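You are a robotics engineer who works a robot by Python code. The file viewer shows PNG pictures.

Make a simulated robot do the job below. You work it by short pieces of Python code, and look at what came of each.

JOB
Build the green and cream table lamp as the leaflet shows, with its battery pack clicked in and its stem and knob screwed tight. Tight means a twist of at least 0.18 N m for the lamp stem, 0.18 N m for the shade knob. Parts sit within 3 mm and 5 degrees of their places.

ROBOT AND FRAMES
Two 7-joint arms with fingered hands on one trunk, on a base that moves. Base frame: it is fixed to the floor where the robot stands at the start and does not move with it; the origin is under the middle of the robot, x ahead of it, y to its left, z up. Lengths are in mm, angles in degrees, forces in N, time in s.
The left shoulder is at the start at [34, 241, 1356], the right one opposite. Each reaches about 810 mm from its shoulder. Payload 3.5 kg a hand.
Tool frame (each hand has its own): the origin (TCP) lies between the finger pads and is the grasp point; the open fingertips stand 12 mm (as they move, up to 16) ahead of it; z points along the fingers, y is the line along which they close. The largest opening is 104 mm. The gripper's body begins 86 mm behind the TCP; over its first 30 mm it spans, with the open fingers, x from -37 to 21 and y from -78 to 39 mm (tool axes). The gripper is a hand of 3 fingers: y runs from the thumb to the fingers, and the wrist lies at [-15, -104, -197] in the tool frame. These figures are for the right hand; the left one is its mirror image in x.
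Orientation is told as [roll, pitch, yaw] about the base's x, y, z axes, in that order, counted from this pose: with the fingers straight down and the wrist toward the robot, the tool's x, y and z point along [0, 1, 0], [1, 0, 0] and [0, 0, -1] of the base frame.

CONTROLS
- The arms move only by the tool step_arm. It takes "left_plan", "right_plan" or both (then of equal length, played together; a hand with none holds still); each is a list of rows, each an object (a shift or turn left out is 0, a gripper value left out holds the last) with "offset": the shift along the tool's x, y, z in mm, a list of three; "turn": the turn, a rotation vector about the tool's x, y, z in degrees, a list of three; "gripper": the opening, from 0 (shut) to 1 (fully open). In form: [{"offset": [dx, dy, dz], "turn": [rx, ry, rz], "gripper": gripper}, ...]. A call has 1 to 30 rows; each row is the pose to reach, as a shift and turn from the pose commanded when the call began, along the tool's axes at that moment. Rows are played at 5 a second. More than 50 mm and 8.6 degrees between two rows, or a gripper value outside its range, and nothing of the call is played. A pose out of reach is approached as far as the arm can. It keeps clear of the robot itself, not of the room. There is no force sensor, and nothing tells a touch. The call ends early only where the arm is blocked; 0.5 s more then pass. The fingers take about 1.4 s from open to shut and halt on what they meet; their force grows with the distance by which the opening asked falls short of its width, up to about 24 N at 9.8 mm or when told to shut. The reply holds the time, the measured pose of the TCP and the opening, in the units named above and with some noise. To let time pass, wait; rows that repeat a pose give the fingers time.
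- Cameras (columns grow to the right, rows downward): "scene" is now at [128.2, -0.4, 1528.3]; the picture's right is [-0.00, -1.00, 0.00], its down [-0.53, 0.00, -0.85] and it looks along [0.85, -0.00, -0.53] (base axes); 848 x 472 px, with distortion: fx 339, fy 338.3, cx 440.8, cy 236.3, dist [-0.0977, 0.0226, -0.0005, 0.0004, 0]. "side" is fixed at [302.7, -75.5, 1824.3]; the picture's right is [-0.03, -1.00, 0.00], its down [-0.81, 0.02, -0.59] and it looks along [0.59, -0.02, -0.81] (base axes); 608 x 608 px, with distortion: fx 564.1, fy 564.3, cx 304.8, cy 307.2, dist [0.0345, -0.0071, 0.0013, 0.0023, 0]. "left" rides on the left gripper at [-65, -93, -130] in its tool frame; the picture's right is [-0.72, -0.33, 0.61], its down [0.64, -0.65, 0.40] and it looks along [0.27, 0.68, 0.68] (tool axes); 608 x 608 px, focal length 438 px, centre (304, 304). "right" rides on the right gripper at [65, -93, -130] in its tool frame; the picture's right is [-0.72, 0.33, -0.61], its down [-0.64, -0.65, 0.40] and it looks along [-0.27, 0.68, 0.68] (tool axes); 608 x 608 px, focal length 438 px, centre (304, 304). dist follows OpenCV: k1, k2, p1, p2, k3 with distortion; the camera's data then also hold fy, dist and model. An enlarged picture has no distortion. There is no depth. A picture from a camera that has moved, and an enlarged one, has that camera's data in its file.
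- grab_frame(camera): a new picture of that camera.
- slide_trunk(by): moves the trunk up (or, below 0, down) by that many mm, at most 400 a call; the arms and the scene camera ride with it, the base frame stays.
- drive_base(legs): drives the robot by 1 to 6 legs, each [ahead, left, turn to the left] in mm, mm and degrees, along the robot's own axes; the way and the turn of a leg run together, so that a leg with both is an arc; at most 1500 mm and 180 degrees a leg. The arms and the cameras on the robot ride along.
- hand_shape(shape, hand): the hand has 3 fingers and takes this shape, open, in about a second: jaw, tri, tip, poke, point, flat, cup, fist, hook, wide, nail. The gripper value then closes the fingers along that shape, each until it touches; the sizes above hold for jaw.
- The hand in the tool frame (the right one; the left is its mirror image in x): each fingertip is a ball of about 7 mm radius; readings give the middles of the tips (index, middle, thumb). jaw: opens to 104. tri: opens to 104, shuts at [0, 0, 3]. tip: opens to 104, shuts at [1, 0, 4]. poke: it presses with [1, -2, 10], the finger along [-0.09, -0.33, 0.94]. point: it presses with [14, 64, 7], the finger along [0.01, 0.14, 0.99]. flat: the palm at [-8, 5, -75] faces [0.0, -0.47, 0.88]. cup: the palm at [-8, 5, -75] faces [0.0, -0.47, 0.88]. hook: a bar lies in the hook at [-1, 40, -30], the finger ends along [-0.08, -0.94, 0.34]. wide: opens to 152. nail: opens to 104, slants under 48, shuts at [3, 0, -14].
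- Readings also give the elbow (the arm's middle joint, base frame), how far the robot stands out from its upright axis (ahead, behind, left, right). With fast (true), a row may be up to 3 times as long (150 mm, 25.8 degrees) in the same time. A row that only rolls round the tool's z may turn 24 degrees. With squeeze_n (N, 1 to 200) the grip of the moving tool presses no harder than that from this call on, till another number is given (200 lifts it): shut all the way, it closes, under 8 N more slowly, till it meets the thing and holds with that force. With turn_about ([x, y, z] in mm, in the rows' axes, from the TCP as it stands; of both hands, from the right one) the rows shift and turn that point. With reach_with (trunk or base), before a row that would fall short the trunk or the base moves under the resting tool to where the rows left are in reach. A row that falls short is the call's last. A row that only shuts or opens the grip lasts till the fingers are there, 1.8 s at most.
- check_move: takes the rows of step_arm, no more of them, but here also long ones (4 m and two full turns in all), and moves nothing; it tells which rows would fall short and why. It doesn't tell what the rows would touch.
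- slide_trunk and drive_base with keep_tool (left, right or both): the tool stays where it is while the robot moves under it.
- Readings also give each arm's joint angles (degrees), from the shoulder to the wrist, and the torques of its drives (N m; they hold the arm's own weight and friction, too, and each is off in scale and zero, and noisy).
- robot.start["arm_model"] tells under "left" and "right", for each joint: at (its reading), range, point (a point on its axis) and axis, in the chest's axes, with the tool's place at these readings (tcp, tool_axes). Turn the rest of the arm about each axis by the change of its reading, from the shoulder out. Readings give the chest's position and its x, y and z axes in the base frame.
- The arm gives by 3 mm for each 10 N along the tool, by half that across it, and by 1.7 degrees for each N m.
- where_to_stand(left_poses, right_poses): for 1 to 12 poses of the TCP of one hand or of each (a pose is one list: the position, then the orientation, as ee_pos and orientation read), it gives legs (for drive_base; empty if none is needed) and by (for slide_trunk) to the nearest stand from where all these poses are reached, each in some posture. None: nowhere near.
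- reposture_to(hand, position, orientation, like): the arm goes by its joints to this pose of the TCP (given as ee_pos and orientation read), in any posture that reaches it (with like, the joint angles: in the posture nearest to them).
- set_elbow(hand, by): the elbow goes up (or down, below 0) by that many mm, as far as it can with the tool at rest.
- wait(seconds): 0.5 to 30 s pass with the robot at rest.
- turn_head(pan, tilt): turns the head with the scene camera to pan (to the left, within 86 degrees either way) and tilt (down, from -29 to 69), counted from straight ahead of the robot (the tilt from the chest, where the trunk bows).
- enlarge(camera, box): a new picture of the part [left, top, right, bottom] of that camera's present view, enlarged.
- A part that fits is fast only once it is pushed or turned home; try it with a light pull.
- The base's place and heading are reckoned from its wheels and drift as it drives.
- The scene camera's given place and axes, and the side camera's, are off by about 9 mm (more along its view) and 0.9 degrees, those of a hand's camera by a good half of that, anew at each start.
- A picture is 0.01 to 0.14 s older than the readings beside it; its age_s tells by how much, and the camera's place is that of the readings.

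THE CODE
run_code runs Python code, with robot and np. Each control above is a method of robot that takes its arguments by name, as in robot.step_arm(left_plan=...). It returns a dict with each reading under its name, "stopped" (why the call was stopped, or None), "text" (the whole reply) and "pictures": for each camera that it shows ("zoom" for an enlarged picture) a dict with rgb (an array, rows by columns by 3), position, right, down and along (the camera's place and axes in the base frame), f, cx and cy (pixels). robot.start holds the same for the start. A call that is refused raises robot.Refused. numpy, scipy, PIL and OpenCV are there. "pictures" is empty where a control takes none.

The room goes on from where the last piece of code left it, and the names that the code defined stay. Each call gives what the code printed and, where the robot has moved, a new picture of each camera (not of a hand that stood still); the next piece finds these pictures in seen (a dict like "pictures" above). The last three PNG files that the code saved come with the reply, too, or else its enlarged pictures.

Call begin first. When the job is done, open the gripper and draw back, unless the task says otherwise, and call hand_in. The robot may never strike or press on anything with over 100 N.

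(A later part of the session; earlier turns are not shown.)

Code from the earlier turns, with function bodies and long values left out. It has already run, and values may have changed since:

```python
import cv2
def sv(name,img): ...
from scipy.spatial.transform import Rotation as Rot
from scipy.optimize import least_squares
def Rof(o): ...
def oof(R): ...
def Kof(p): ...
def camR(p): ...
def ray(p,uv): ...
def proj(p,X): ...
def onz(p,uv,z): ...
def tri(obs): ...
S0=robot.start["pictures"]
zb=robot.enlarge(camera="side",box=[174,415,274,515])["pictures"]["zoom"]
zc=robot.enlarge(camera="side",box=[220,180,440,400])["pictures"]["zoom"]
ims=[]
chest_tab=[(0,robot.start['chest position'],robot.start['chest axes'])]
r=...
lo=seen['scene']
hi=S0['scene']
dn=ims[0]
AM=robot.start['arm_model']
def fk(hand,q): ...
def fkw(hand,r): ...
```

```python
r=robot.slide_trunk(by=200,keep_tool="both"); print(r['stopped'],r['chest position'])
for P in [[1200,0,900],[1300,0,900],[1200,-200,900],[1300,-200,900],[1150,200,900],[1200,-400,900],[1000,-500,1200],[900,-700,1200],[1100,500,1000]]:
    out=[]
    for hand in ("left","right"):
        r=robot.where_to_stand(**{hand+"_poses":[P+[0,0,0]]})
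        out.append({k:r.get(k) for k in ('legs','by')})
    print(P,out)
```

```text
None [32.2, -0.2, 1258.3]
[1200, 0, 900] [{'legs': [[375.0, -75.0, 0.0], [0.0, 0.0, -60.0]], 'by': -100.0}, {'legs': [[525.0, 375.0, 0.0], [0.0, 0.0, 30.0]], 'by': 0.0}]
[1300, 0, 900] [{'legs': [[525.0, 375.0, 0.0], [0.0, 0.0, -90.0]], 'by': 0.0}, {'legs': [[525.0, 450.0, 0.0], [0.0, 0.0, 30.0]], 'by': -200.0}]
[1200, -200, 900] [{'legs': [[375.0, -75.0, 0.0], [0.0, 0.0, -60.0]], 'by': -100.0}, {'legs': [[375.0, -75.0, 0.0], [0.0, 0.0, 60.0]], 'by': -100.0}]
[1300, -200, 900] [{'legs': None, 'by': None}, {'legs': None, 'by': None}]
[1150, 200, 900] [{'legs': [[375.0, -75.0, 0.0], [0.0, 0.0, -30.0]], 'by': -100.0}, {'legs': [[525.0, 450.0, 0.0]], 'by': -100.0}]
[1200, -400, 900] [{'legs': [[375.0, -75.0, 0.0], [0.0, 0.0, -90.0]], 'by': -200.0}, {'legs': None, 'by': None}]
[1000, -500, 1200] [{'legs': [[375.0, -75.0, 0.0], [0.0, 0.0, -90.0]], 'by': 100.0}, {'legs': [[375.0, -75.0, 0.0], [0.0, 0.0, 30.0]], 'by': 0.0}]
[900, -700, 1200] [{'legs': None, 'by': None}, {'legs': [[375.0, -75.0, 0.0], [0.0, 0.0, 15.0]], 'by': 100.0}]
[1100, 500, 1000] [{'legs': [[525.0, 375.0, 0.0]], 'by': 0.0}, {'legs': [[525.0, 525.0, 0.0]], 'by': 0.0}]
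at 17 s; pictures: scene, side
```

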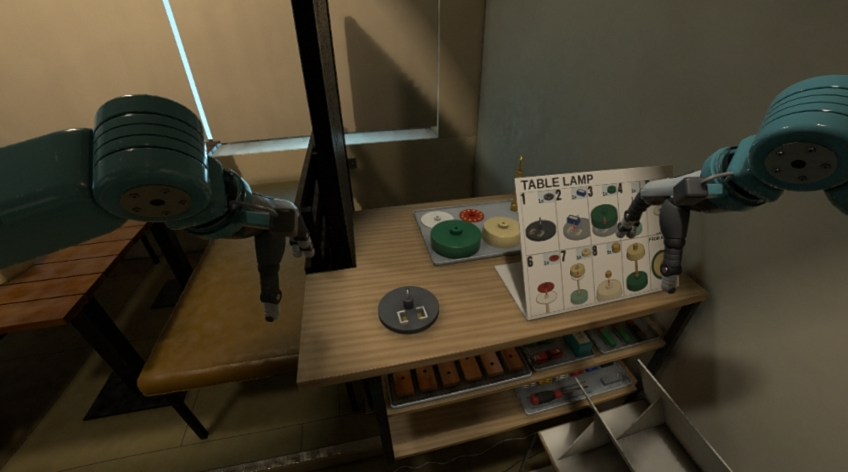

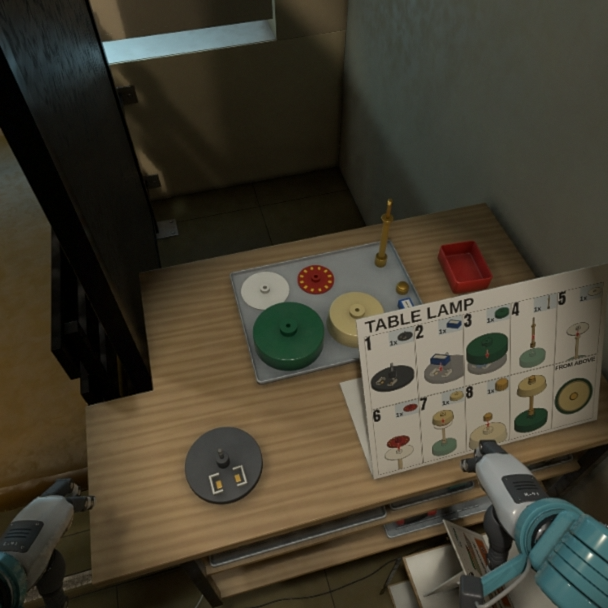

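```python
ST={'r':robot.wait(seconds=0.5)}
cmd={}
def sync(hands=('left','right')):
    r=ST['r']
    for h in hands: cmd[h]=(np.array(r[h+'_ee_pos'],float),Rof(r[h+'_orientation']))
sync()
def upd(r):
    if 'left_ee_pos' in r: ST['r']=r
    if r.get('stopped'): print("STOPPED:",r['stopped'])
    return r
def pose(h): r=ST['r']; return np.array(r[h+'_ee_pos'],float),Rof(r[h+'_orientation'])
def interp(p0,Ra,p1,Rb,v,w):
    rv=Rot.from_matrix(Ra.T@Rb).as_rotvec()
    n=max(1,int(np.ceil(max(np.linalg.norm(p1-p0)/v,np.degrees(np.linalg.norm(rv))/w)-1e-9)))
    return [(p0+(p1-p0)*(i/n),Ra@Rot.from_rotvec(rv*i/n).as_matrix()) for i in range(1,n+1)]
def rows_of(h,ps):
    p0,Ra=cmd[h]
    return [{"offset":[float(x) for x in Ra.T@(p-p0)],"turn":[float(x) for x in np.degrees(Rot.from_matrix(Ra.T@R).as_rotvec())]} for p,R in ps]
def play(h,ps,grip=None,**kw):
    r=None
    i=0
    while i<len(ps):
        ch=ps[i:i+20]; i+=20
        rows=rows_of(h,ch)
        if grip is not None:
            for x in rows: x['gripper']=grip
        r=upd(robot.step_arm(**{h+"_plan":rows},**kw))
        cmd[h]=ch[-1]
        e=np.linalg.norm(pose(h)[0]-cmd[h][0])
        if r.get('stopped') or 'short' in r['text']:
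            print("!!",[l for l in r['text'].split('\n') if 'short' in l or 'stop' in l],e); sync((h,)); ST['fail']=True; return r
    ST['fail']=False
    return r
def asR(o): o=np.array(o,float); return o if o.shape==(3,3) else Rof(o)
def mv(h,p=None,o=None,v=30,w=7,grip=None,**kw):
    p0,Ra=cmd[h]
    p=p0 if p is None else np.array(p,float); R=Ra if o is None else asR(o)
    return play(h,interp(p0,Ra,p,R,v,w),grip,**kw)
def rel(h,d,**kw): return mv(h,cmd[h][0]+np.array(d,float),None,**kw)
def grip(h,g,n=1,**kw): return play(h,[cmd[h]]*n,g,**kw)
def chk(h,wps):
    r=robot.check_move(**{h+"_plan":rows_of(h,[(np.array(p,float),asR(o)) for p,o in wps])}); return r['text']
def st(hs=('left','right')):
    r=ST['r']
    for h in hs: print(h,np.array(r[h+'_ee_pos']),np.array(r[h+'_orientation']),'open',r[h+'_opening'],'q',np.array(r[h+'_joint angles']),'elb',np.array(r[h+'_elbow']),'err',pose(h)[0]-cmd[h][0])
    print('base',r['robot x, y, heading'],'chest',r['chest position'],'out',r['stands out'],'t',r['clock'])
def grab(c): return robot.grab_frame(camera=c)['pictures'][c]
def zoom(c,box): return robot.enlarge(camera=c,box=[int(round(b)) for b in box])['pictures']['zoom']
st()
for wp in [([430,150,1100],[0,30,-70]),([400,100,1100],[-30,30,-60]),([400,100,1100],[-40,20,-90]),([600,150,1000],[0,0,0]),([600,150,1000],[0,0,-45])]:
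    print(wp,chk('left',[wp]))
```

```text
left [ 470.8  188.3 1146.4] [0. 0. 0.] open 103.9 q [ 98.4  50.2 -75.5 123.   65.9 -91.3  69.7] elb [ 263.3  453.6 1276.2] err [0. 0. 0.]
right [ 495.6 -275.9 1165.1] [0.  0.  0.1] open 103.6 q [ 95.1  61.3 -68.7 115.5  69.6 -86.7  51.5] elb [ 217.6 -492.2 1267.4] err [0. 0. 0.]
base [-3.0, 1.3, 0.2] chest [32.0, -0.2, 1258.4] out [571.0, 240.0, 521.0, 563.0] t 17.3
([430, 150, 1100], [0, 30, -70]) every row is in reach
left fingertips at the last pose, as now bent (base frame): [[440.0, 101.0, 1070.0], [456.0, 107.0, 1068.0], [412.0, 198.0, 1129.0]]
([400, 100, 1100], [-30, 30, -60]) every row is in reach
left fingertips at the last pose, as now bent (base frame): [[419.0, 52.0, 1073.0], [429.0, 62.0, 1064.0], [373.0, 143.0, 1129.0]]
([400, 100, 1100], [-40, 20, -90]) every row is in reach
left fingertips at the last pose, as now bent (base frame): [[393.0, 44.0, 1083.0], [405.0, 47.0, 1072.0], [398.0, 155.0, 1120.0]]
([600, 150, 1000], [0, 0, 0]) every row is in reach
left fingertips at the last pose, as now bent (base frame): [[657.0, 143.0, 998.0], [658.0, 160.0, 997.0], [540.0, 149.0, 999.0]]
([600, 150, 1000], [0, 0, -45]) every row is in reach
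left fingertips at the last pose, as now bent (base frame): [[636.0, 104.0, 998.0], [649.0, 115.0, 997.0], [558.0, 191.0, 999.0]]
at 17 s; pictures: scene, side
```

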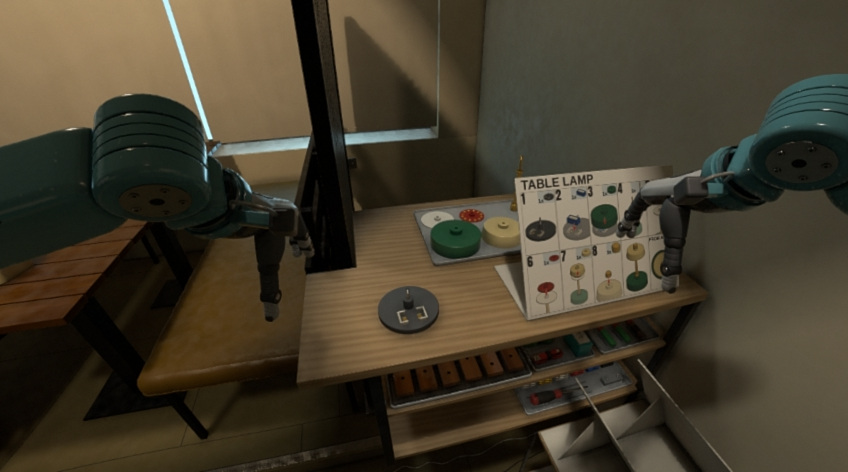

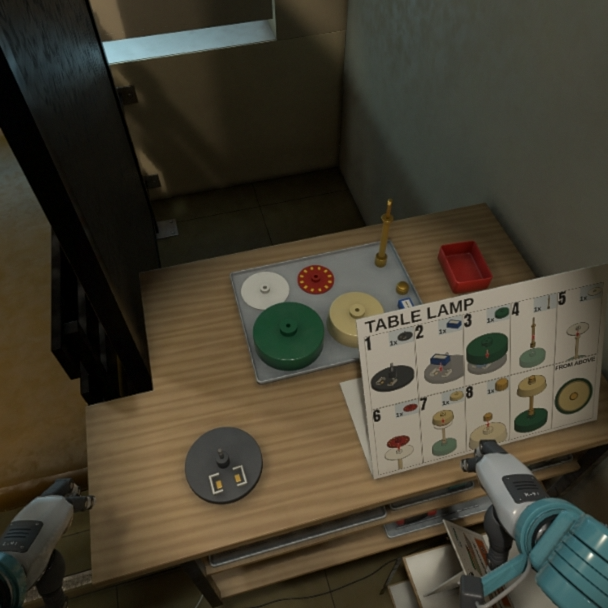

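```python
mv('left',[420,100,1110],[-20,35,-80])
st(('left',))
pb=grab('left')
print({a:b for a,b in pb.items() if a!="rgb"})
p,R=pose('left'); print(R.T@(pb['position']-p), np.round(camR(pb)@R,4).tolist())
```

```text
left [ 419.7   98.5 1111.7] [-20.3  35.  -80.4] open 103.9 q [  94.    20.   -76.8   80.8  103.8 -104.1   -4.2] elb [ 344.2  318.3 1259. ] err [-0.3 -1.5  1.7]
base [-3.0, 1.3, 0.2] chest [30.1, -0.1, 1258.6] out [571.0, 240.0, 388.0, 563.0] t 20.2
{'position': array([ 405.2,   90. , 1282.5]), 'right': array([-1. ,  0.3, -0.1]), 'down': array([ 0.3,  0.9, -0.1]), 'along': array([ 0. , -0.1, -1. ]), 'f': 437.9, 'cx': 304.0, 'cy': 304.0, 'age_s': 0.052}
[ -64.5  -93.1 -129. ] [[-0.7204, -0.3254, 0.6125], [0.6391, -0.6545, 0.404], [0.2695, 0.6824, 0.6794]]
at 20 s; pictures: scene, left, side
```

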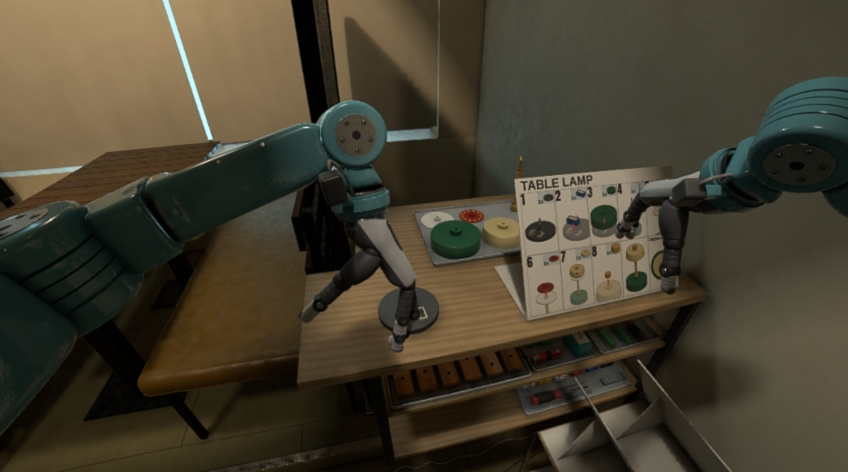

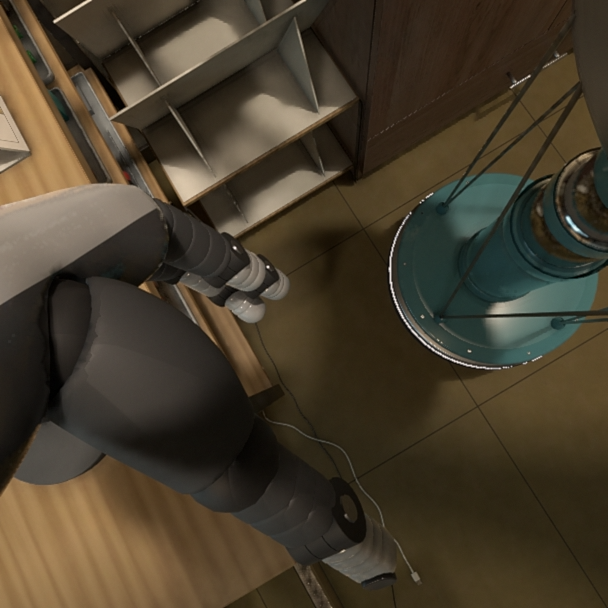

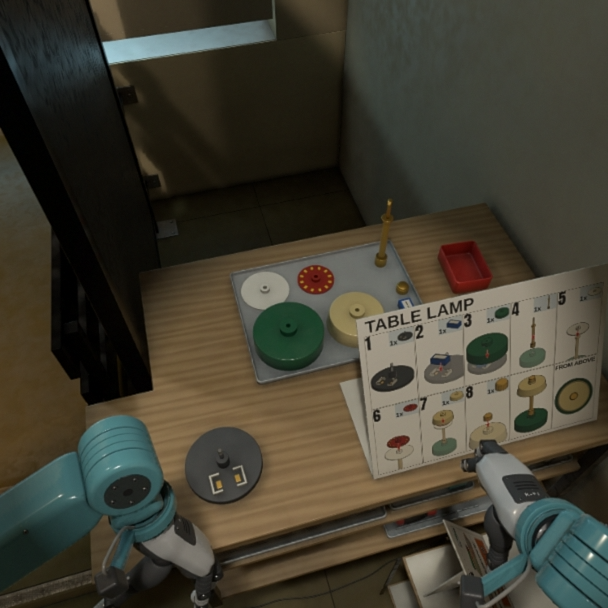

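```python
for z in (100,200,300):
    print(z,[ (onz(pb,uv,z)[:2], round(float(np.linalg.norm(onz(pb,uv,z)[:2])))) for uv in [(389,265),(420,340),(490,369),(420,197),(490,173),(597,290)]])
for n,uv,zz in [('cab',(362,178),(0,)),('cab2',(500,95),(0,)),('cardlowL',(243,232),(0,100,200,300)),('cardlowR',(353,170),(0,100,200,300)),('cardmidL',(186,206),(300,400,500)),('cardmidR',(357,100),(300,400,500)),('cardTopL',(111,121),(700,)),('leg',(283,392),(0,))]:
    print(n,[onz(pb,uv,z) for z in zz])
print(tri([(pb,(186,206)),(dn,(521,228))]), tri([(pb,(243,232)),(dn,(503,261))]),tri([(pb,(111,121)),(dn,(554,184))]))
sv("a.png",zoom('left',[150,20,608,478])['rgb'])
```

```text
100 [(array([ 201. , -101.8]), 225), (array([188.9, 115. ]), 221), (array([ 43.4, 239.8]), 244), (array([  60.2, -255.4]), 262), (array([-139.5, -258.1]), 293), (array([-284.5,  129. ]), 312)]
200 [(array([218.3, -85.5]), 234), (array([207.2, 112.9]), 236), (array([ 74. , 227.1]), 239), (array([  89.4, -226.2]), 243), (array([ -93.4, -228.7]), 247), (array([-226.1,  125.7]), 259)]
300 [(array([235.6, -69.3]), 246), (array([225.4, 110.8]), 251), (array([104.6, 214.5]), 239), (array([ 118.6, -197. ]), 230), (array([ -47.4, -199.2]), 205), (array([-167.8,  122.4]), 208)]
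cab [array([ 174.5, -397.4,    0. ])]
cab2 [array([-297.9, -508.5,    0. ])]
cardlowL [array([ 568.6, -353.6,    0. ]), array([ 555.9, -319.1,  100. ]), array([ 543.1, -284.5,  200. ]), array([ 530.4, -249.9,  300. ])]
cardlowR [array([ 192.2, -430.4,    0. ]), array([ 208.8, -389.9,  100. ]), array([ 225.4, -349.3,  200. ]), array([ 242. , -308.7,  300. ])]
cardmidL [array([ 642.8, -355. ,  300. ]), array([ 618.6, -309.7,  400. ]), array([ 594.4, -264.4,  500. ])]
cardmidR [array([ 179.1, -470.4,  300. ]), array([ 202.1, -413.4,  400. ]), array([ 225.1, -356.3,  500. ])]
cardTopL [array([ 618.2, -335.1,  700. ])]
leg [array([592.2, 141.4,   0. ])]
(array([ 606.3, -291.6,  413.6]), array([13.4, 13.4])) (array([ 524.9, -242.1,  291.5]), array([11.8, 11.8])) (array([ 605.2, -319.1,  703.6]), array([14., 14.]))
at 20 s; pictures: a.png
```

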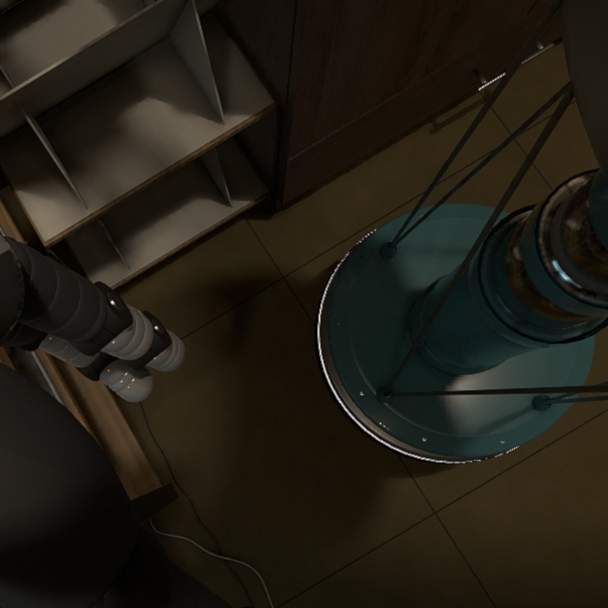

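```python
calL=[]
def shot(h):
    robot.wait(seconds=0.5)
    r=robot.grab_frame(camera=h); p=r['pictures'][h]
    if 'left_ee_pos' in r: upd(r)
    p['tcp']=pose(h); p['cmd']=cmd[h]; p['fk']=fkw(h,ST['r'])[:2]
    return p
mv('left',[480,120,1080],[0,0,-30])
for P,o in [([560,130,1020],[0,0,-20]),([600,120,1000],[0,0,-55]),([600,100,1010],[0,0,-80]),([600,40,1030],[15,-10,-40]),([600,-20,1030],[0,-10,-10]),([580,-40,1010],[0,0,20]),([560,60,1080],[-20,-20,-30]),([560,180,1060],[-25,0,-40]),([620,100,1000],[20,10,-30]),([560,100,980],[0,-25,-30])]:
    t=chk('left',[(P,o)])
    if 'every row' not in t: print(P,o,t); continue
    mv('left',P,o); calL.append(shot('left'))
    p=calL[-1]; print(p['tcp'][0]-p['cmd'][0], p['fk'][0]-p['cmd'][0], p['cmd'][1].T@(p['position']-p['cmd'][0]), p['fk'][1].T@(p['position']-p['fk'][0]))
def mosaic(ims,cols=3,s=0.5):
    ims=[cv2.resize(np.asarray(i),None,fx=s,fy=s,interpolation=cv2.INTER_AREA) for i in ims]
    while len(ims)%cols: ims.append(np.zeros_like(ims[0]))
    return np.vstack([np.hstack(ims[i:i+cols]) for i in range(0,len(ims),cols)])
sv("a.png",mosaic([p['rgb'] for p in calL],4))
```

```text
[ 1.5 -1.5 -0.2] [ 0.3 -0.6  0.2] [ -65.6  -92.4 -129. ] [ -65.5  -92.7 -128.8]
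[ 0.1 -2.8  0. ] [-1.  -2.   2.1] [ -65.4  -93.  -130.6] [ -64.7  -93.  -128.7]
[-0.7 -0.6  2. ] [-0.9 -0.4  2.2] [ -64.2  -92.1 -130.8] [ -63.6  -91.7 -128.9]
[-1.3 -1.5  0. ] [ 0.1 -0.7  1.1] [ -65.7  -92.3 -130.6] [ -66.1  -92.8 -129.5]
[-1.2 -0.9  0.8] [-0.7 -0.8  0.4] [ -67.9  -94.6 -129.4] [ -66.1  -94.2 -129.4]
[-1.  -0.7 -0.1] [-0.5 -0.8  0.8] [ -65.7  -93.9 -130.2] [ -64.2  -93.6 -129.7]
[-0.7 -0.9  2.7] [-1.1 -2.3  3. ] [ -67.   -92.3 -130.5] [ -64.   -93.4 -128.7]
[-0.8 -1.7  0.3] [-0.7 -2.1  1.2] [ -67.1  -92.1 -130.2] [ -65.5  -92.9 -129.6]
[ 0.5 -0.3  2.5] [0.4 0.2 1.9] [ -66.8  -92.5 -132.3] [ -67.2  -92.6 -130.7]
[-1.6 -1.3  3.1] [-0.5  0.8  1.9] [ -67.3  -92.2 -130.6] [ -67.5  -92.1 -128.8]
at 43 s; pictures: scene, left, side, a.png
```

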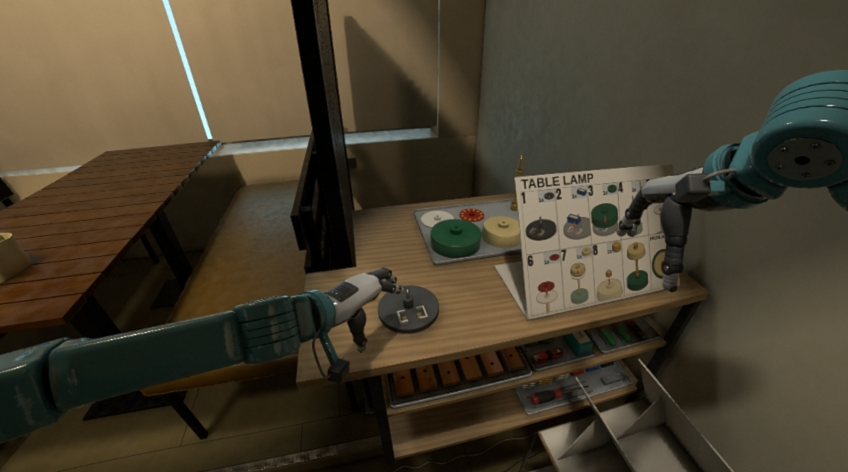

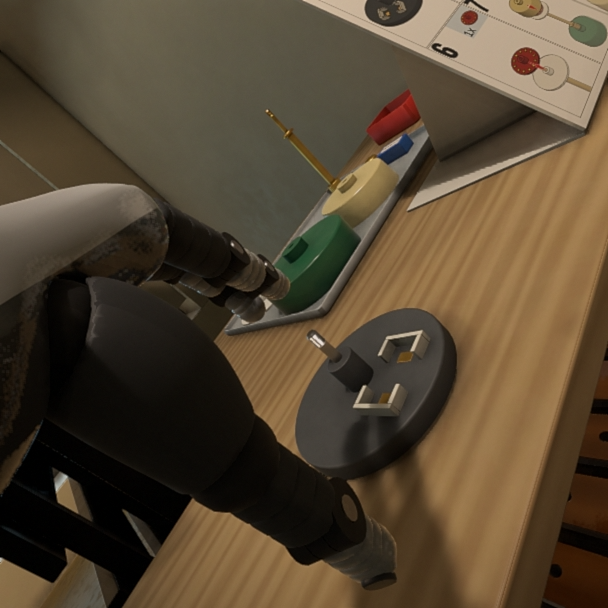

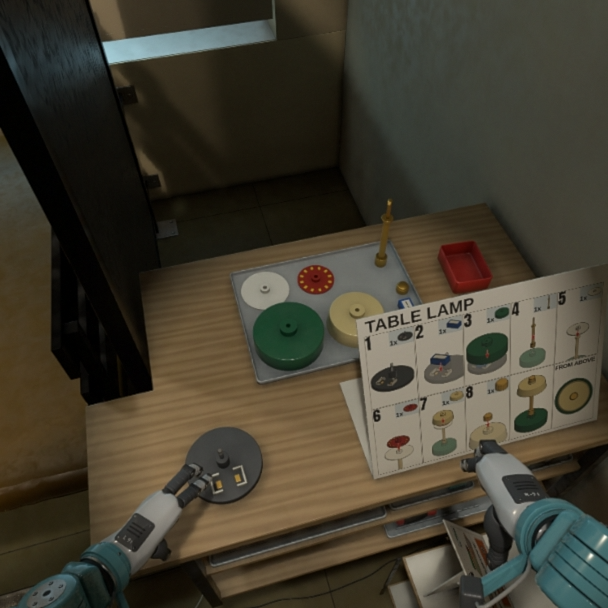

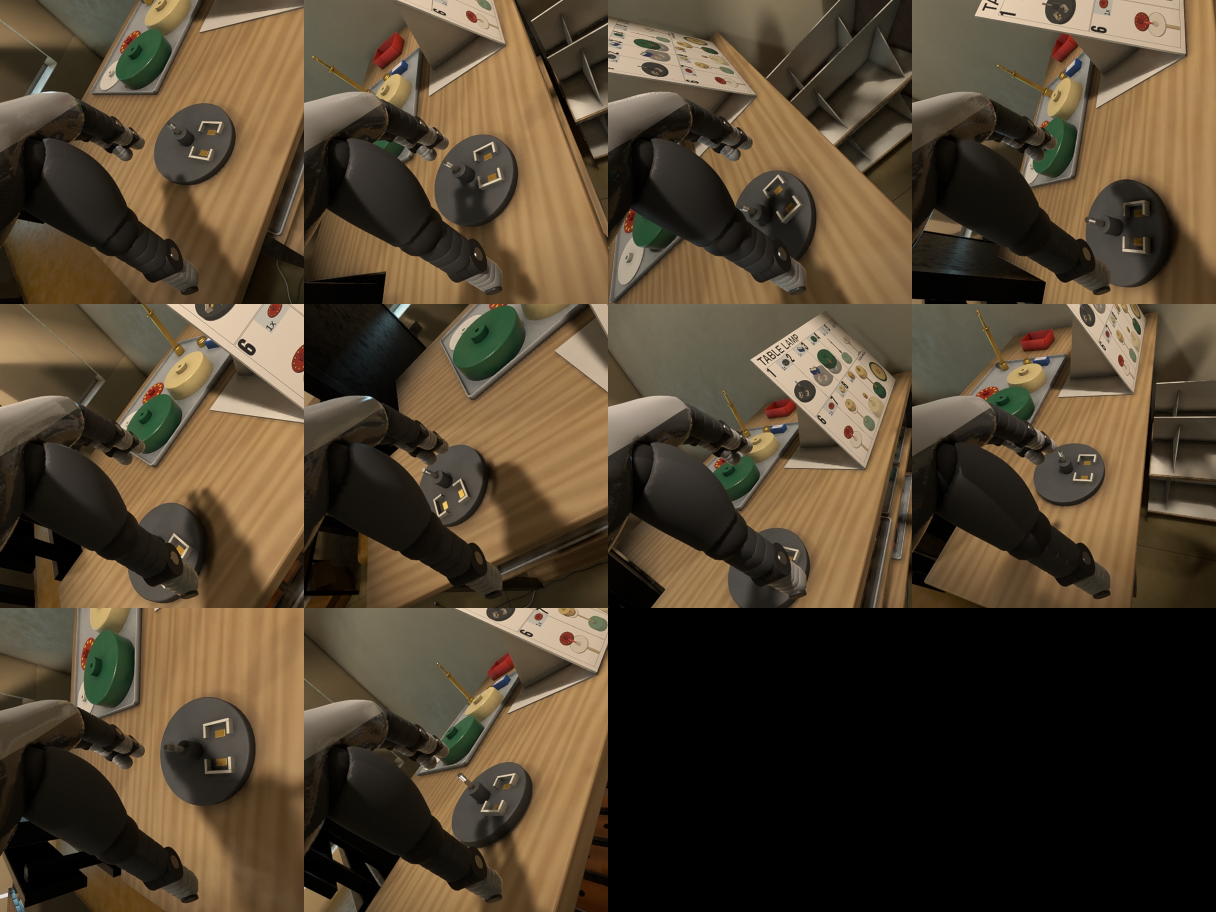

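```python
MOUNT={'left':(np.array([-65,-93,-130.]),None),'right':(np.array([65,-93,-130.]),None)}
def meanR(Rs): return Rot.from_matrix(np.array(Rs)).mean().as_matrix()
Mn={'left':meanR([p['tcp'][1].T@camR(p).T for p in calL])}   # cam axes in tool frame (columns)
print(np.round(Mn['left'].T,4).tolist())
print([np.round(np.degrees(Rot.from_matrix(p['fk'][1].T@camR(p).T@Mn['left'].T).as_rotvec()),2).tolist() for p in calL])
print([np.round(np.degrees(Rot.from_matrix(p['tcp'][1].T@camR(p).T@Mn['left'].T).as_rotvec()),2).tolist() for p in calL])
def toolpose(p,h):
    R=meanR([p['fk'][1],p['tcp'][1],camR(p).T@Mn[h].T])
    pc=np.array(p['position'])-R@MOUNT[h][0]
    return (p['fk'][0]+p['tcp'][0]+pc)/3,R
fm=np.zeros((608,608),np.uint8)
cv2.fillPoly(fm,[np.array([(0,195),(130,172),(180,198),(298,265),(298,305),(262,332),(225,330),(265,410),(360,470),(405,540),(405,595),(365,600),(180,500),(110,470),(90,495),(0,495)])],255)
def rect(p,O,U,V,w,hh,s,mask):
    g=np.stack(np.meshgrid(np.arange(0,w,s),np.arange(0,hh,s)),-1); X=O+g[...,:1]*U+g[...,1:]*V
    c=(X-p['position'])@camR(p).T; u=(c[...,0]/c[...,2]*p['f']+p['cx']-0.5).astype(np.float32); v=(c[...,1]/c[...,2]*p['f']+p['cy']-0.5).astype(np.float32)
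    im=cv2.remap(p['rgb'],u,v,cv2.INTER_CUBIC); m=cv2.remap(255-mask,u,v,cv2.INTER_NEAREST); m[c[...,2]<10]=0
    return im,m,u,v
LO=np.array([775,-152,1138.]);LU=np.array([0.25,-0.968,0]);LV=np.array([632,-188,868.])-LO; LV-=LU*(LV@LU);LV/=np.linalg.norm(LV)
RL=[rect(p,LO,LU,LV,420,305,0.7,fm) for p in calL]
RT=[rect(p,np.array([800,220,868.]),np.array([0.235,-0.972,0]),np.array([-0.972,-0.235,0]),420,290,0.7,fm) for p in calL]
sv("a.png",mosaic([x[0]*(x[1][...,None]>0) for x in RL],4)); sv("b.png",mosaic([x[0]*(x[1][...,None]>0) for x in RT],4))
```

```text
[[-0.7179, -0.3265, 0.6148], [0.6418, -0.6524, 0.403], [0.2695, 0.6839, 0.6779]]
[[-0.01, -0.15, -0.08], [-0.01, 0.01, -0.19], [0.03, -0.13, -0.18], [0.07, 0.03, 0.15], [-0.02, -0.04, 0.13], [0.05, -0.06, 0.25], [0.27, -0.08, -0.21], [-0.0, 0.14, -0.04], [-0.08, -0.22, 0.02], [0.08, -0.03, 0.02]]
[[-0.06, -0.14, -0.05], [-0.08, -0.06, -0.12], [0.05, -0.08, -0.17], [0.06, 0.03, 0.08], [-0.08, 0.07, 0.11], [-0.09, 0.09, 0.24], [0.28, -0.06, -0.09], [-0.04, 0.27, -0.04], [-0.08, -0.13, -0.02], [0.04, 0.02, 0.06]]
at 43 s; pictures: a.png, b.png
```

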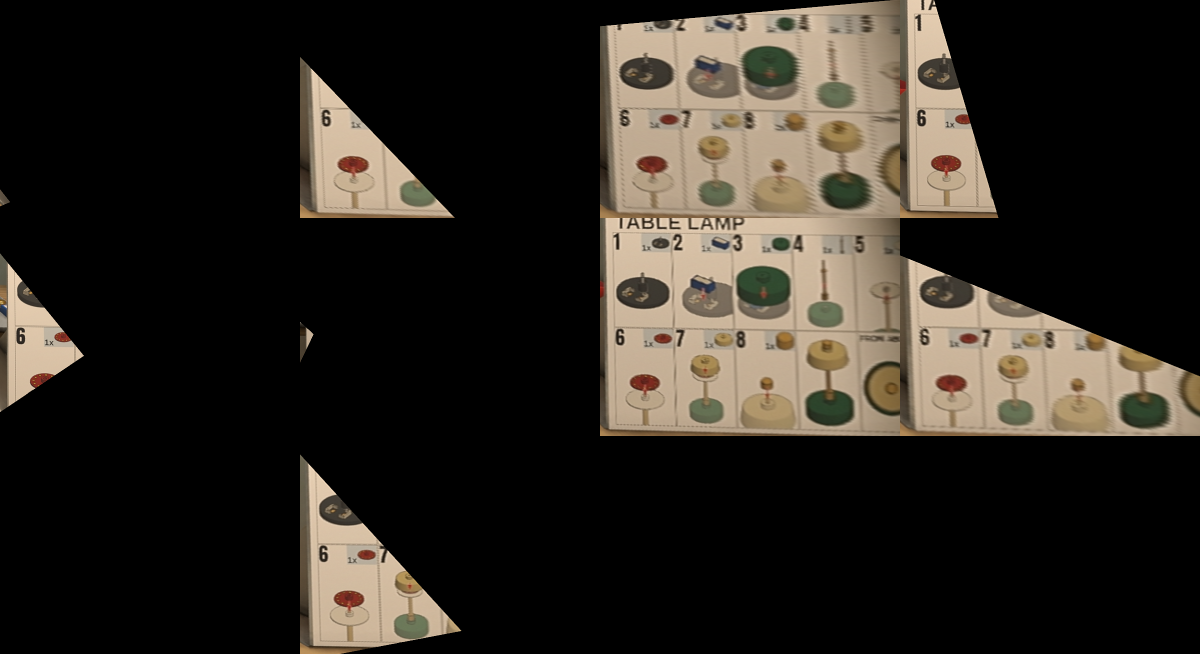

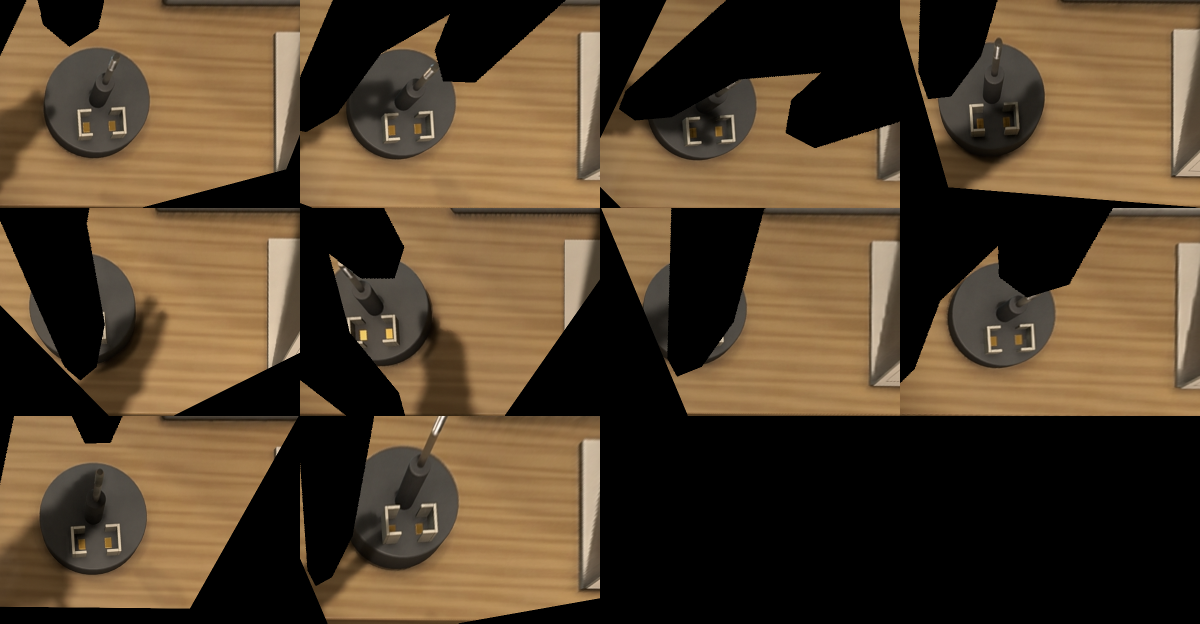

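```python
def toolpose(p,h):
    R=Rot.from_matrix(np.array([p['fk'][1],p['tcp'][1],camR(p).T@Mn[h].T])).mean(weights=[1,1,0.25]).as_matrix()
    pc=np.array(p['position'])-R@MOUNT[h][0]
    return (p['fk'][0]+p['tcp'][0]+0.6*pc)/2.6,R
def prep(im):
    g=np.log(cv2.cvtColor(im,cv2.COLOR_RGB2GRAY).astype(np.float32)+10); return cv2.GaussianBlur(g,(0,0),1.0)-cv2.GaussianBlur(g,(0,0),8)
def tracks(RR,refs,hw=14,sr=22,nmax=40,thr=0.8,extra=None,q=0.05):
    G=[prep(x[0]) for x in RR]; Ms=[cv2.erode(x[1] if extra is None else x[1]&extra,np.ones((2*hw+5,2*hw+5),np.uint8),borderValue=0) for x in RR]; out=[]
    for a in refs:
        c=cv2.goodFeaturesToTrack(G[a],nmax,q,18,mask=Ms[a],blockSize=11)
        if c is None: continue
        for x,y in c[:,0].astype(int):
            T=G[a][y-hw:y+hw+1,x-hw:x+hw+1]; tr={a:(RR[a][2][y,x]+.5,RR[a][3][y,x]+.5)}
            for b in range(len(RR)):
                if b==a: continue
                x0=max(0,x-hw-sr);y0=max(0,y-hw-sr); W=G[b][y0:y+hw+sr+1,x0:x+hw+sr+1]
                C=cv2.matchTemplate(W,T,cv2.TM_CCOEFF_NORMED); j,i=np.unravel_index(np.argmax(C),C.shape)
                if C[j,i]<thr or i in(0,C.shape[1]-1) or j in (0,C.shape[0]-1): continue
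                dx=0.5*(C[j,i-1]-C[j,i+1])/(C[j,i-1]-2*C[j,i]+C[j,i+1]); dy=0.5*(C[j-1,i]-C[j+1,i])/(C[j-1,i]-2*C[j,i]+C[j+1,i])
                X,Y=x0+i+hw+dx,y0+j+hw+dy
                if Ms[b][int(Y),int(X)]==0: continue
                tr[b]=tuple(float(cv2.getRectSubPix(RR[b][k],(1,1),(float(X),float(Y)))[0,0])+.5 for k in(2,3))
            if len(tr)>=3: out.append(tr)
    return out
tl=tracks(RL,[6,3,9,7])
ex=np.full(RT[0][1].shape,255,np.uint8); cv2.circle(ex,(195,200),135,0,-1)
tt=tracks(RT,[0,1,8,4,7],hw=22,thr=0.75,extra=ex,q=0.001,nmax=25)
RB=[rect(p,np.array([700,140,889.]),np.array([0.235,-0.972,0]),np.array([-0.972,-0.235,0]),150,130,0.5,fm) for p in calL]
exb=np.zeros(RB[0][1].shape,np.uint8); exb[100:,:]=255
tb=tracks(RB,[0,8,7],hw=10,thr=0.8,extra=exb,nmax=10,q=0.2)
print(len(tl),len(tt),len(tb))
from scipy.sparse import lil_matrix
def BA(views,trs,h,sp=0.5,sa=0.06):
    TP=[toolpose(p,h) for p in views]; nv=len(views)
    X0=np.array([tri([(views[k],uv) for k,uv in t.items()])[0] for t in trs])
    ob=np.array([(i,k,uv[0],uv[1]) for i,t in enumerate(trs) for k,uv in t.items()]); pi=ob[:,0].astype(int); vi=ob[:,1].astype(int)
    def cams(x):
        Rc=[];pc=[]
        for k,(p,R) in enumerate(TP):
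            d=x[7+6*k:13+6*k]; R=R@Rot.from_rotvec(np.radians(d[3:])).as_matrix()
            Rc.append(R@Rot.from_rotvec(np.radians(x[3:6])).as_matrix()@Mn[h]); pc.append(p+d[:3]+R@(MOUNT[h][0]+x[:3]))
        return np.array(Rc),np.array(pc)
    def rep(x):
        Rc,pc=cams(x); X=x[7+6*nv:].reshape(-1,3)
        c=np.einsum('nji,nj->ni',Rc[vi],X[pi]-pc[vi]); return c[:,:2]/c[:,2:]*(437.9+x[6])+304-ob[:,2:]
    def f(x):
        e=rep(x)/0.4; n=np.linalg.norm(e,axis=1,keepdims=True)+1e-9; e=e*np.sqrt(np.log1p(n*n))/n
        d=x[7:7+6*nv].reshape(-1,6)/np.array([sp]*3+[sa]*3)
        return np.r_[e.ravel(),d.ravel(),x[:3]/4,x[3:6]/0.5,x[6]/0.3]
    x0=np.r_[np.zeros(7+6*nv),X0.ravel()]
    Sp=lil_matrix((len(f(x0)),len(x0)),dtype=int)
    for n in range(len(ob)):
        Sp[2*n:2*n+2,:7]=1; Sp[2*n:2*n+2,7+6*vi[n]:13+6*vi[n]]=1; Sp[2*n:2*n+2,7+6*nv+3*pi[n]:10+6*nv+3*pi[n]]=1
    for j in range(6*nv): Sp[2*len(ob)+j,7+j]=1
    for j in range(7): Sp[2*len(ob)+6*nv+j,j]=1
    from scipy.optimize._numdiff import approx_derivative,group_columns
    gr=group_columns(Sp); x=x0; lam=1e-3
    for it in range(60):
        J=approx_derivative(f,x,sparsity=(Sp,gr),method='2-point'); r_=f(x); H=(J.T@J).toarray(); g=J.T@r_
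        while True:
            dx=-np.linalg.solve(H+lam*np.diag(np.diag(H))*1e-3,g)
            if (f(x+dx)**2).sum()<=(r_**2).sum() or lam>1e6: break
            lam*=10
        x=x+dx; lam=max(lam/5,1e-6)
        if np.abs(dx[:7]).max()<2e-3 and it>10: break
    e=np.linalg.norm(rep(x),axis=1); sd=np.sqrt(np.diag(np.linalg.inv(H))[:7])
    print('it',it,'med err',np.median(e),'mount',np.round(x[:7],2).tolist(),'sd',np.round(sd,2).tolist()); print(np.round(x[7:7+6*nv].reshape(-1,6),2).tolist())
    return x,x[7+6*nv:].reshape(-1,3),cams(x)
xL,XL,cL=BA(calL,tl+tt+tb,'left')
print('table z',np.percentile(XL[len(tl):len(tl)+len(tt),2],[10,25,50,75,90]),'bracket',XL[len(tl)+len(tt):])
```

```text
54 101 16
it 21 med err 0.16653361604329364 mount [-1.54, -1.21, 3.11, -0.35, -0.17, -0.41, 0.06] sd [0.6, 0.66, 0.79, 0.06, 0.07, 0.09, 0.28]
[[-0.34, 0.56, -0.05, -0.02, -0.03, -0.01], [0.06, 0.81, -0.12, 0.0, 0.01, -0.11], [-0.14, -0.22, -0.34, -0.0, 0.02, 0.0], [0.29, -0.24, 0.92, 0.01, -0.03, 0.04], [0.2, 0.12, -0.01, -0.03, 0.02, -0.01], [0.55, -0.28, 0.55, -0.04, -0.01, 0.02], [-0.02, -0.14, -0.75, 0.08, -0.09, -0.09], [-0.16, -0.13, -0.21, 0.03, 0.06, 0.06], [-0.7, -0.51, -0.34, -0.02, -0.02, 0.07], [0.24, 0.04, 0.35, -0.02, 0.07, 0.02]]
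table z [877.2 882.9 884.  884.8 886.8] bracket [[633.7  23.8 906.5]
 [619.6  68.6 906.6]
 [641.1  76.  906.7]
 [620.2  58.3 906.5]
 [627.7  33.  906.3]
 [619.5  69.2 906.7]
 [633.9  23.8 906.4]
 [641.6  71.1 899.6]
 [626.7  33.9 906.2]
 [620.6  57.7 906.5]
 [654.9  30.9 906.7]
 [634.5  23.9 906.4]
 [619.4  69.7 906.7]
 [643.   80.1 906.6]
 [627.6  32.9 906. ]
 [620.   56.2 906.5]]
at 43 s; pictures: none, as the robot has not moved
```

```python
CAL={'left':xL[:6].copy(),'right':np.zeros(6)}
def fixcam(p,h,tp=None):
    t,R=tp if tp is not None else toolpose(p,h)
    q=dict(p); x=CAL[h]; Rc=R@Rot.from_rotvec(np.radians(x[3:6])).as_matrix()@Mn[h]
    q['position']=t+R@(MOUNT[h][0]+x[:3]); q['right'],q['down'],q['along']=Rc.T; q['tool']=(t,R); return q
VL=[]
for k,p in enumerate(calL):
    q=dict(p); q['position']=cL[1][k]; q['right'],q['down'],q['along']=cL[0][k].T; VL.append(q)
nl=len(tl); A=XL[:nl]; cen=np.median(A,0); nrm=np.linalg.svd(A-A.mean(0))[2][2]; print('leaf',A.mean(0),np.round(nrm,3).tolist(),np.std((A-A.mean(0))@nrm))
# side camera
zsd=zoom('side',[150,150,608,608])
def rect2(p,O,U,V,w,hh,s): return rect(p,O,U,V,w,hh,s,np.zeros(p['rgb'].shape[:2],np.uint8))
nrm*=np.sign(nrm[2]); LU2=np.cross([0,0,1],nrm); LU2/=np.linalg.norm(LU2); LU2*=-np.sign(LU2[1]); LV2=np.cross(nrm,LU2); LV2*=-np.sign(LV2[2])
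LO2=LO-nrm*((LO-A.mean(0))@nrm)
RR=[rect(VL[k],LO2,LU2,LV2,420,305,0.7,fm) for k in (6,9,3)]+[rect2(zsd,LO2,LU2,LV2,420,305,0.7)]
P3=[];P2=[]
def collect(RR,views,trs):
    for t in trs:
        if len(RR)-1 in t:
            X,e=tri([(views[k],uv) for k,uv in t.items() if k<len(RR)-1])
            if e.max()<0.7: P3.append(X);P2.append(t[len(RR)-1])
collect(RR,[VL[k] for k in (6,9,3)],tracks(RR,[0,1],sr=50,thr=0.7)); print(len(P3))
a=(np.array([720,140,906.5]),np.array([0.235,-0.972,0]),np.array([-0.972,-0.235,0]),170,150,0.5)
RR=[rect(VL[k],*a,fm) for k in (0,8,7,1)]+[rect2(zsd,*a)]
exb=np.zeros(RR[0][1].shape,np.uint8); exb[120:,:]=255
collect(RR,[VL[k] for k in (0,8,7,1)],tracks(RR,[0,1],hw=16,sr=50,thr=0.75,extra=exb,nmax=10,q=0.2)); print(len(P3))
P3=np.array(P3);P2=np.array(P2)
def adj(p,x):
    q=dict(p); Rc=Rot.from_rotvec(np.radians(x[3:6])).as_matrix()@camR(p).T; q['position']=np.array(p['position'])+x[:3]; q['right'],q['down'],q['along']=Rc.T; return q
s=least_squares(lambda x:np.r_[(proj(adj(zsd,x),P3)-P2).ravel()/0.5,x[:3]/9,x[3:]/0.9],np.zeros(6),loss='soft_l1'); xs=s.x
print(xs,np.median(np.abs(s.fun[:-6]))*0.5)
def crop(p,X,half=40,out=300):
    u,v=proj(p,X); M=np.array([[out/2/half,0,out/2-(u-.5)*out/2/half-.5],[0,out/2/half,out/2-(v-.5)*out/2/half-.5]])
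    return cv2.warpAffine(p['rgb'],M,(out,out),flags=cv2.INTER_CUBIC)
zc2=adj(zc,xs); zb2=adj(zb,xs)
for n,uv,z in [('green',(189,402),950),('white',(124,297),900),('red',(265,266),900),('shade',(380,359),945),('stemtop',(470,56),1070),('stembot',(444,228),890),('knob',(505,293),905),('bat',(517,343),905)]: print(n,onz(zc2,uv,z))
print(onz(zb2,(279,217),955))
sv("a.png",VL[7]['rgb']); sv("b.png",VL[4]['rgb']); sv("c.png",VL[0]['rgb'])
```

```text
leaf [-1.5e+14  1.7e+14  1.5e+15] [0.905, 0.423, 0.045] 27.099438931638332
1
14
[  -2.    -5.3 -121.     3.7   -2.4   -4.8] 2.603271626650603
green [868.1 -65.1 950. ]
white [1001.7  -28.3  900. ]
red [1013.5 -126.6  900. ]
shade [ 886.  -184.5  945. ]
stemtop [1009.2 -259.3 1070. ]
stembot [1036.5 -255.8  890. ]
knob [ 958.4 -280.9  905. ]
bat [ 915.5 -279.3  905. ]
[659.1  52.  955. ]
at 43 s; pictures: a.png, b.png, c.png
```

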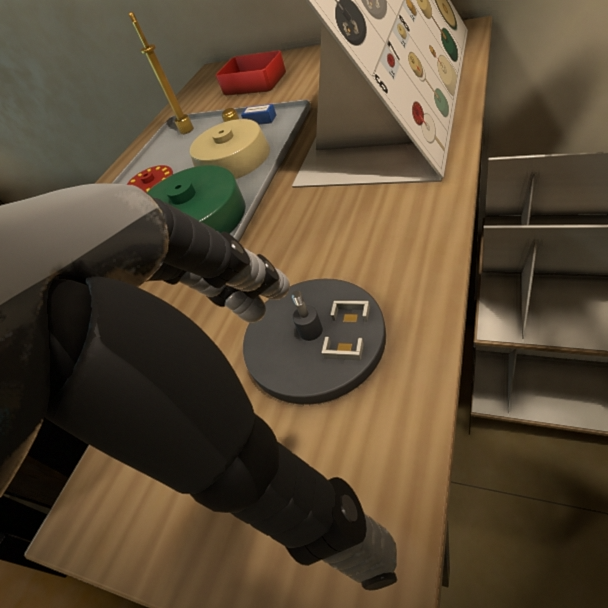

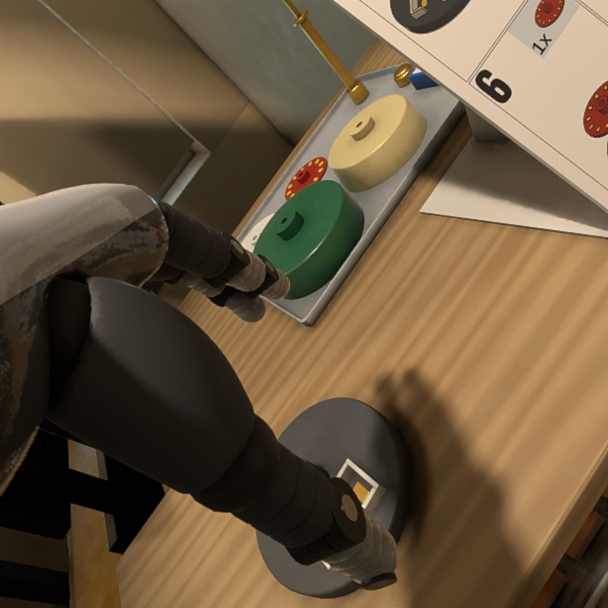

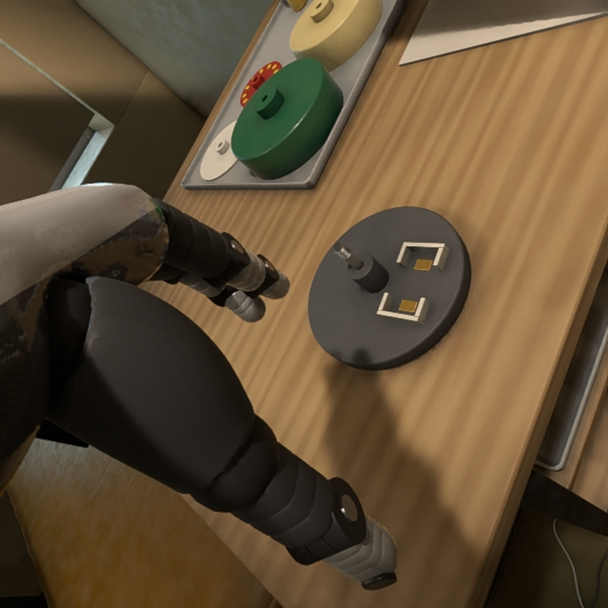

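```python
A=XL[:nl]; A=A[np.linalg.norm(A-np.median(A,0),axis=1)<400]
for it in range(4):
    nrm=np.linalg.svd(A-A.mean(0))[2][2]; d=(A-A.mean(0))@nrm; A=A[np.abs(d-np.median(d))<max(1.0,2*np.std(d))]
print(len(A),A.mean(0),np.round(nrm,3).tolist(),d.std())
nrm*=np.sign(nrm[2]); LU2=np.cross([0,0,1],nrm); LU2/=np.linalg.norm(LU2); LU2*=-np.sign(LU2[1]); LV2=np.cross(nrm,LU2); LV2*=-np.sign(LV2[2])
LO2=LO-nrm*((LO-A.mean(0))@nrm)
RR=[rect(VL[k],LO2,LU2,LV2,420,305,0.7,fm) for k in (6,9,3)]+[rect2(zsd,LO2,LU2,LV2,420,305,0.7)]
P3=[];P2=[]
trs=tracks(RR,[0,1],sr=50,thr=0.7)
for t in trs:
    if 3 in t and 0 in t:
        o,v=ray(VL[6],t[0]); P3.append(o+v*((LO2-o)@nrm)/(v@nrm)); P2.append(t[3])
print(len(P3))
zuv=lambda z,uv:(np.array(uv)-[z['cx'],z['cy']])/z['f']*zsd['f']+[zsd['cx'],zsd['cy']]
M={'green':([(7,(182,187)),(4,(283,223)),(0,(264,99))],(189,402)),'shade':([(7,(222,133)),(4,(359,124)),(0,(319,7))],(380,359)),
'stemtop':([(7,(132,14)),(9,(267,111))],(470,56)),'foot':([(7,(293,186)),(4,(420,212)),(0,(399,65)),(9,(408,210))],None),'leafBL':([(7,(444,178)),(9,(585,132))],None),
'white':([(0,(221,146))],(124,297)),'trayFL':([(4,(308,322)),(0,(312,185))],(108,558))}
for n,(ob,uv) in M.items():
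    if len(ob)>1:
        X,e=tri([(VL[k],u) for k,u in ob]); print(n,X,e)
        if uv: P3.append(X);P2.append(zuv(zc,uv))
X,e=tri([(VL[0],(423,265)),(VL[7],(350,318))]); print('padR',X,e); P3.append(X);P2.append(zuv(zb,(387,383)))
P3=np.array(P3);P2=np.array(P2)
s=least_squares(lambda x:np.r_[(proj(adj(zsd,x),P3)-P2).ravel()/0.5,x[:3]/9,x[3:]/0.9],np.zeros(6),loss='soft_l1'); xs=s.x
print(xs,np.median(np.abs(s.fun[:-6]))*0.5,s.fun[-16:-6]*.5)
zc2=adj(zc,xs); zb2=adj(zb,xs)
for n,uv,z in [('green',(189,402),945),('white',(124,297),900),('red',(265,266),900),('shade',(380,359),940),('stemtop',(470,56),1070),('stembot',(444,228),890),('knob',(505,293),905),('bat',(517,343),905)]: print(n,onz(zc2,uv,z))
print('stud',tri([(zb2,(279,217)),(VL[0],(339,249)),(VL[9],(313,335))]))
print('bat',tri([(zc2,(517,343)),(VL[7],(258,109))]),'knob',tri([(zc2,(505,290)),(VL[7],(230,110))]))
sd2=adj(S0['side'],xs)
print('leafTL',tri([(sd2,(357,319)),(VL[6],(285,110))]))
for n,uv in dict(FL=(93,582),mid=(87,405),mid2=(152,392),BL=(140,272),BR=(487,204),FR=(607,444)).items(): print(n,onz(sd2,uv,884))
```

```text
51 [ 708.1 -239.7  989.2] [0.842, 0.204, -0.499] 0.1982632956424545
24
green [910.2 -50.5 943.8] [1.1 0.8 1.6]
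shade [ 959.8 -189.6  931.5] [1.2 1.6 0.8]
stemtop [1109.3 -250.4 1074. ] [0. 0.]
foot [ 822.5 -148.4  885.8] [0.1 0.1 0.6 0.6]
leafBL [ 636.2 -191.9  888.1] [1.4 1.4]
trayFL [827.5   2.4 887.9] [1.1 1.1]
padR [642.6  34.7 897.5] [0.1 0.1]
[8.7 1.2 6.5 0.2 0.2 0.2] 0.09961953669284185 [-2.3  3.4  0.1 -1.1 -2.   1.9  0.7 -0.5 -0.6 -0.9]
green [915.1 -53.8 945. ]
white [1043.2   -4.1  900. ]
red [1070.7 -111.8  900. ]
shade [ 951.7 -188.2  940. ]
stemtop [1117.5 -254.6 1070. ]
stembot [1114. -255.  890.]
knob [1035.8 -291.5  905. ]
bat [ 988.9 -294.5  905. ]
stud (array([670.4,  60.1, 946.7]), array([0.9, 0.7, 0.3]))
bat (array([ 979.4, -294.7,  911. ]), array([4.6, 4.6])) knob (array([1034.1, -291.4,  909.2]), array([1.2, 1.2]))
leafTL (array([ 784.4, -159.8, 1149.6]), array([0.2, 0.2]))
FL [492.8 247.8 884. ]
mid [789.5 319.  884. ]
mid2 [812.8 203.4 884. ]
BL [1105.5  269.5  884. ]
BR [1294.6 -526.7  884. ]
FR [ 694.1 -605.8  884. ]
at 43 s; pictures: none, as the robot has not moved
```

```python
mv('left',[500,200,1080],[0,0,-20]); mv('left',[440,270,1120],[0,0,-10])
calR=[]
mv('right',[480,-150,1100],[0,0,10])
for P,o in [([540,-130,1060],[0,-15,0]),([560,-60,1020],[0,0,20]),([570,-10,1010],[0,0,40]),([590,10,1010],[0,0,70]),([600,30,1020],[-20,10,30]),([580,60,1020],[0,-10,5]),([580,110,1020],[0,0,-20]),([560,-40,1000],[0,-25,25]),([540,-100,1050],[25,-5,40]),([520,-60,1090],[-15,-20,0])]:
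    t=chk('right',[(P,o)])
    if 'every row' not in t: print(P,o,t); continue
    mv('right',P,o); calR.append(shot('right'))
Mn['right']=np.diag([-1,1,1.])@Mn['left']@np.diag([-1,1,1.])
print(np.round(Mn['right'].T,4).tolist(),np.round(meanR([p['tcp'][1].T@camR(p).T for p in calR]).T,4).tolist())
sv("a.png",mosaic([p['rgb'] for p in calR],4))
st()
```

```text
[[-0.7179, 0.3265, -0.6148], [-0.6418, -0.6524, 0.403], [-0.2695, 0.6839, 0.6779]] [[-0.7194, 0.3257, -0.6135], [-0.6405, -0.6527, 0.4046], [-0.2687, 0.684, 0.6782]]
left [ 438.5  266.3 1121.3] [  0.1   0.1 -10.3] open 103.9 q [ 94.5  71.9 -78.4 129.6  69.4 -74.2  49.8] elb [ 167.   520.7 1272.7] err [-1.5 -3.7  1.3]
right [ 520.3  -60.7 1089.9] [-15.3 -19.9  -0.1] open 103.6 q [ 116.8   10.3 -118.5  110.8   48.4  -86.9  106. ] elb [ 332.  -269.9 1367.3] err [ 0.3 -0.7 -0.1]
base [-3.0, 1.3, 0.2] chest [29.2, 0.5, 1269.2] out [588.0, 240.0, 584.0, 336.0] t 67.5
at 68 s; pictures: scene, right, left, side, a.png
```

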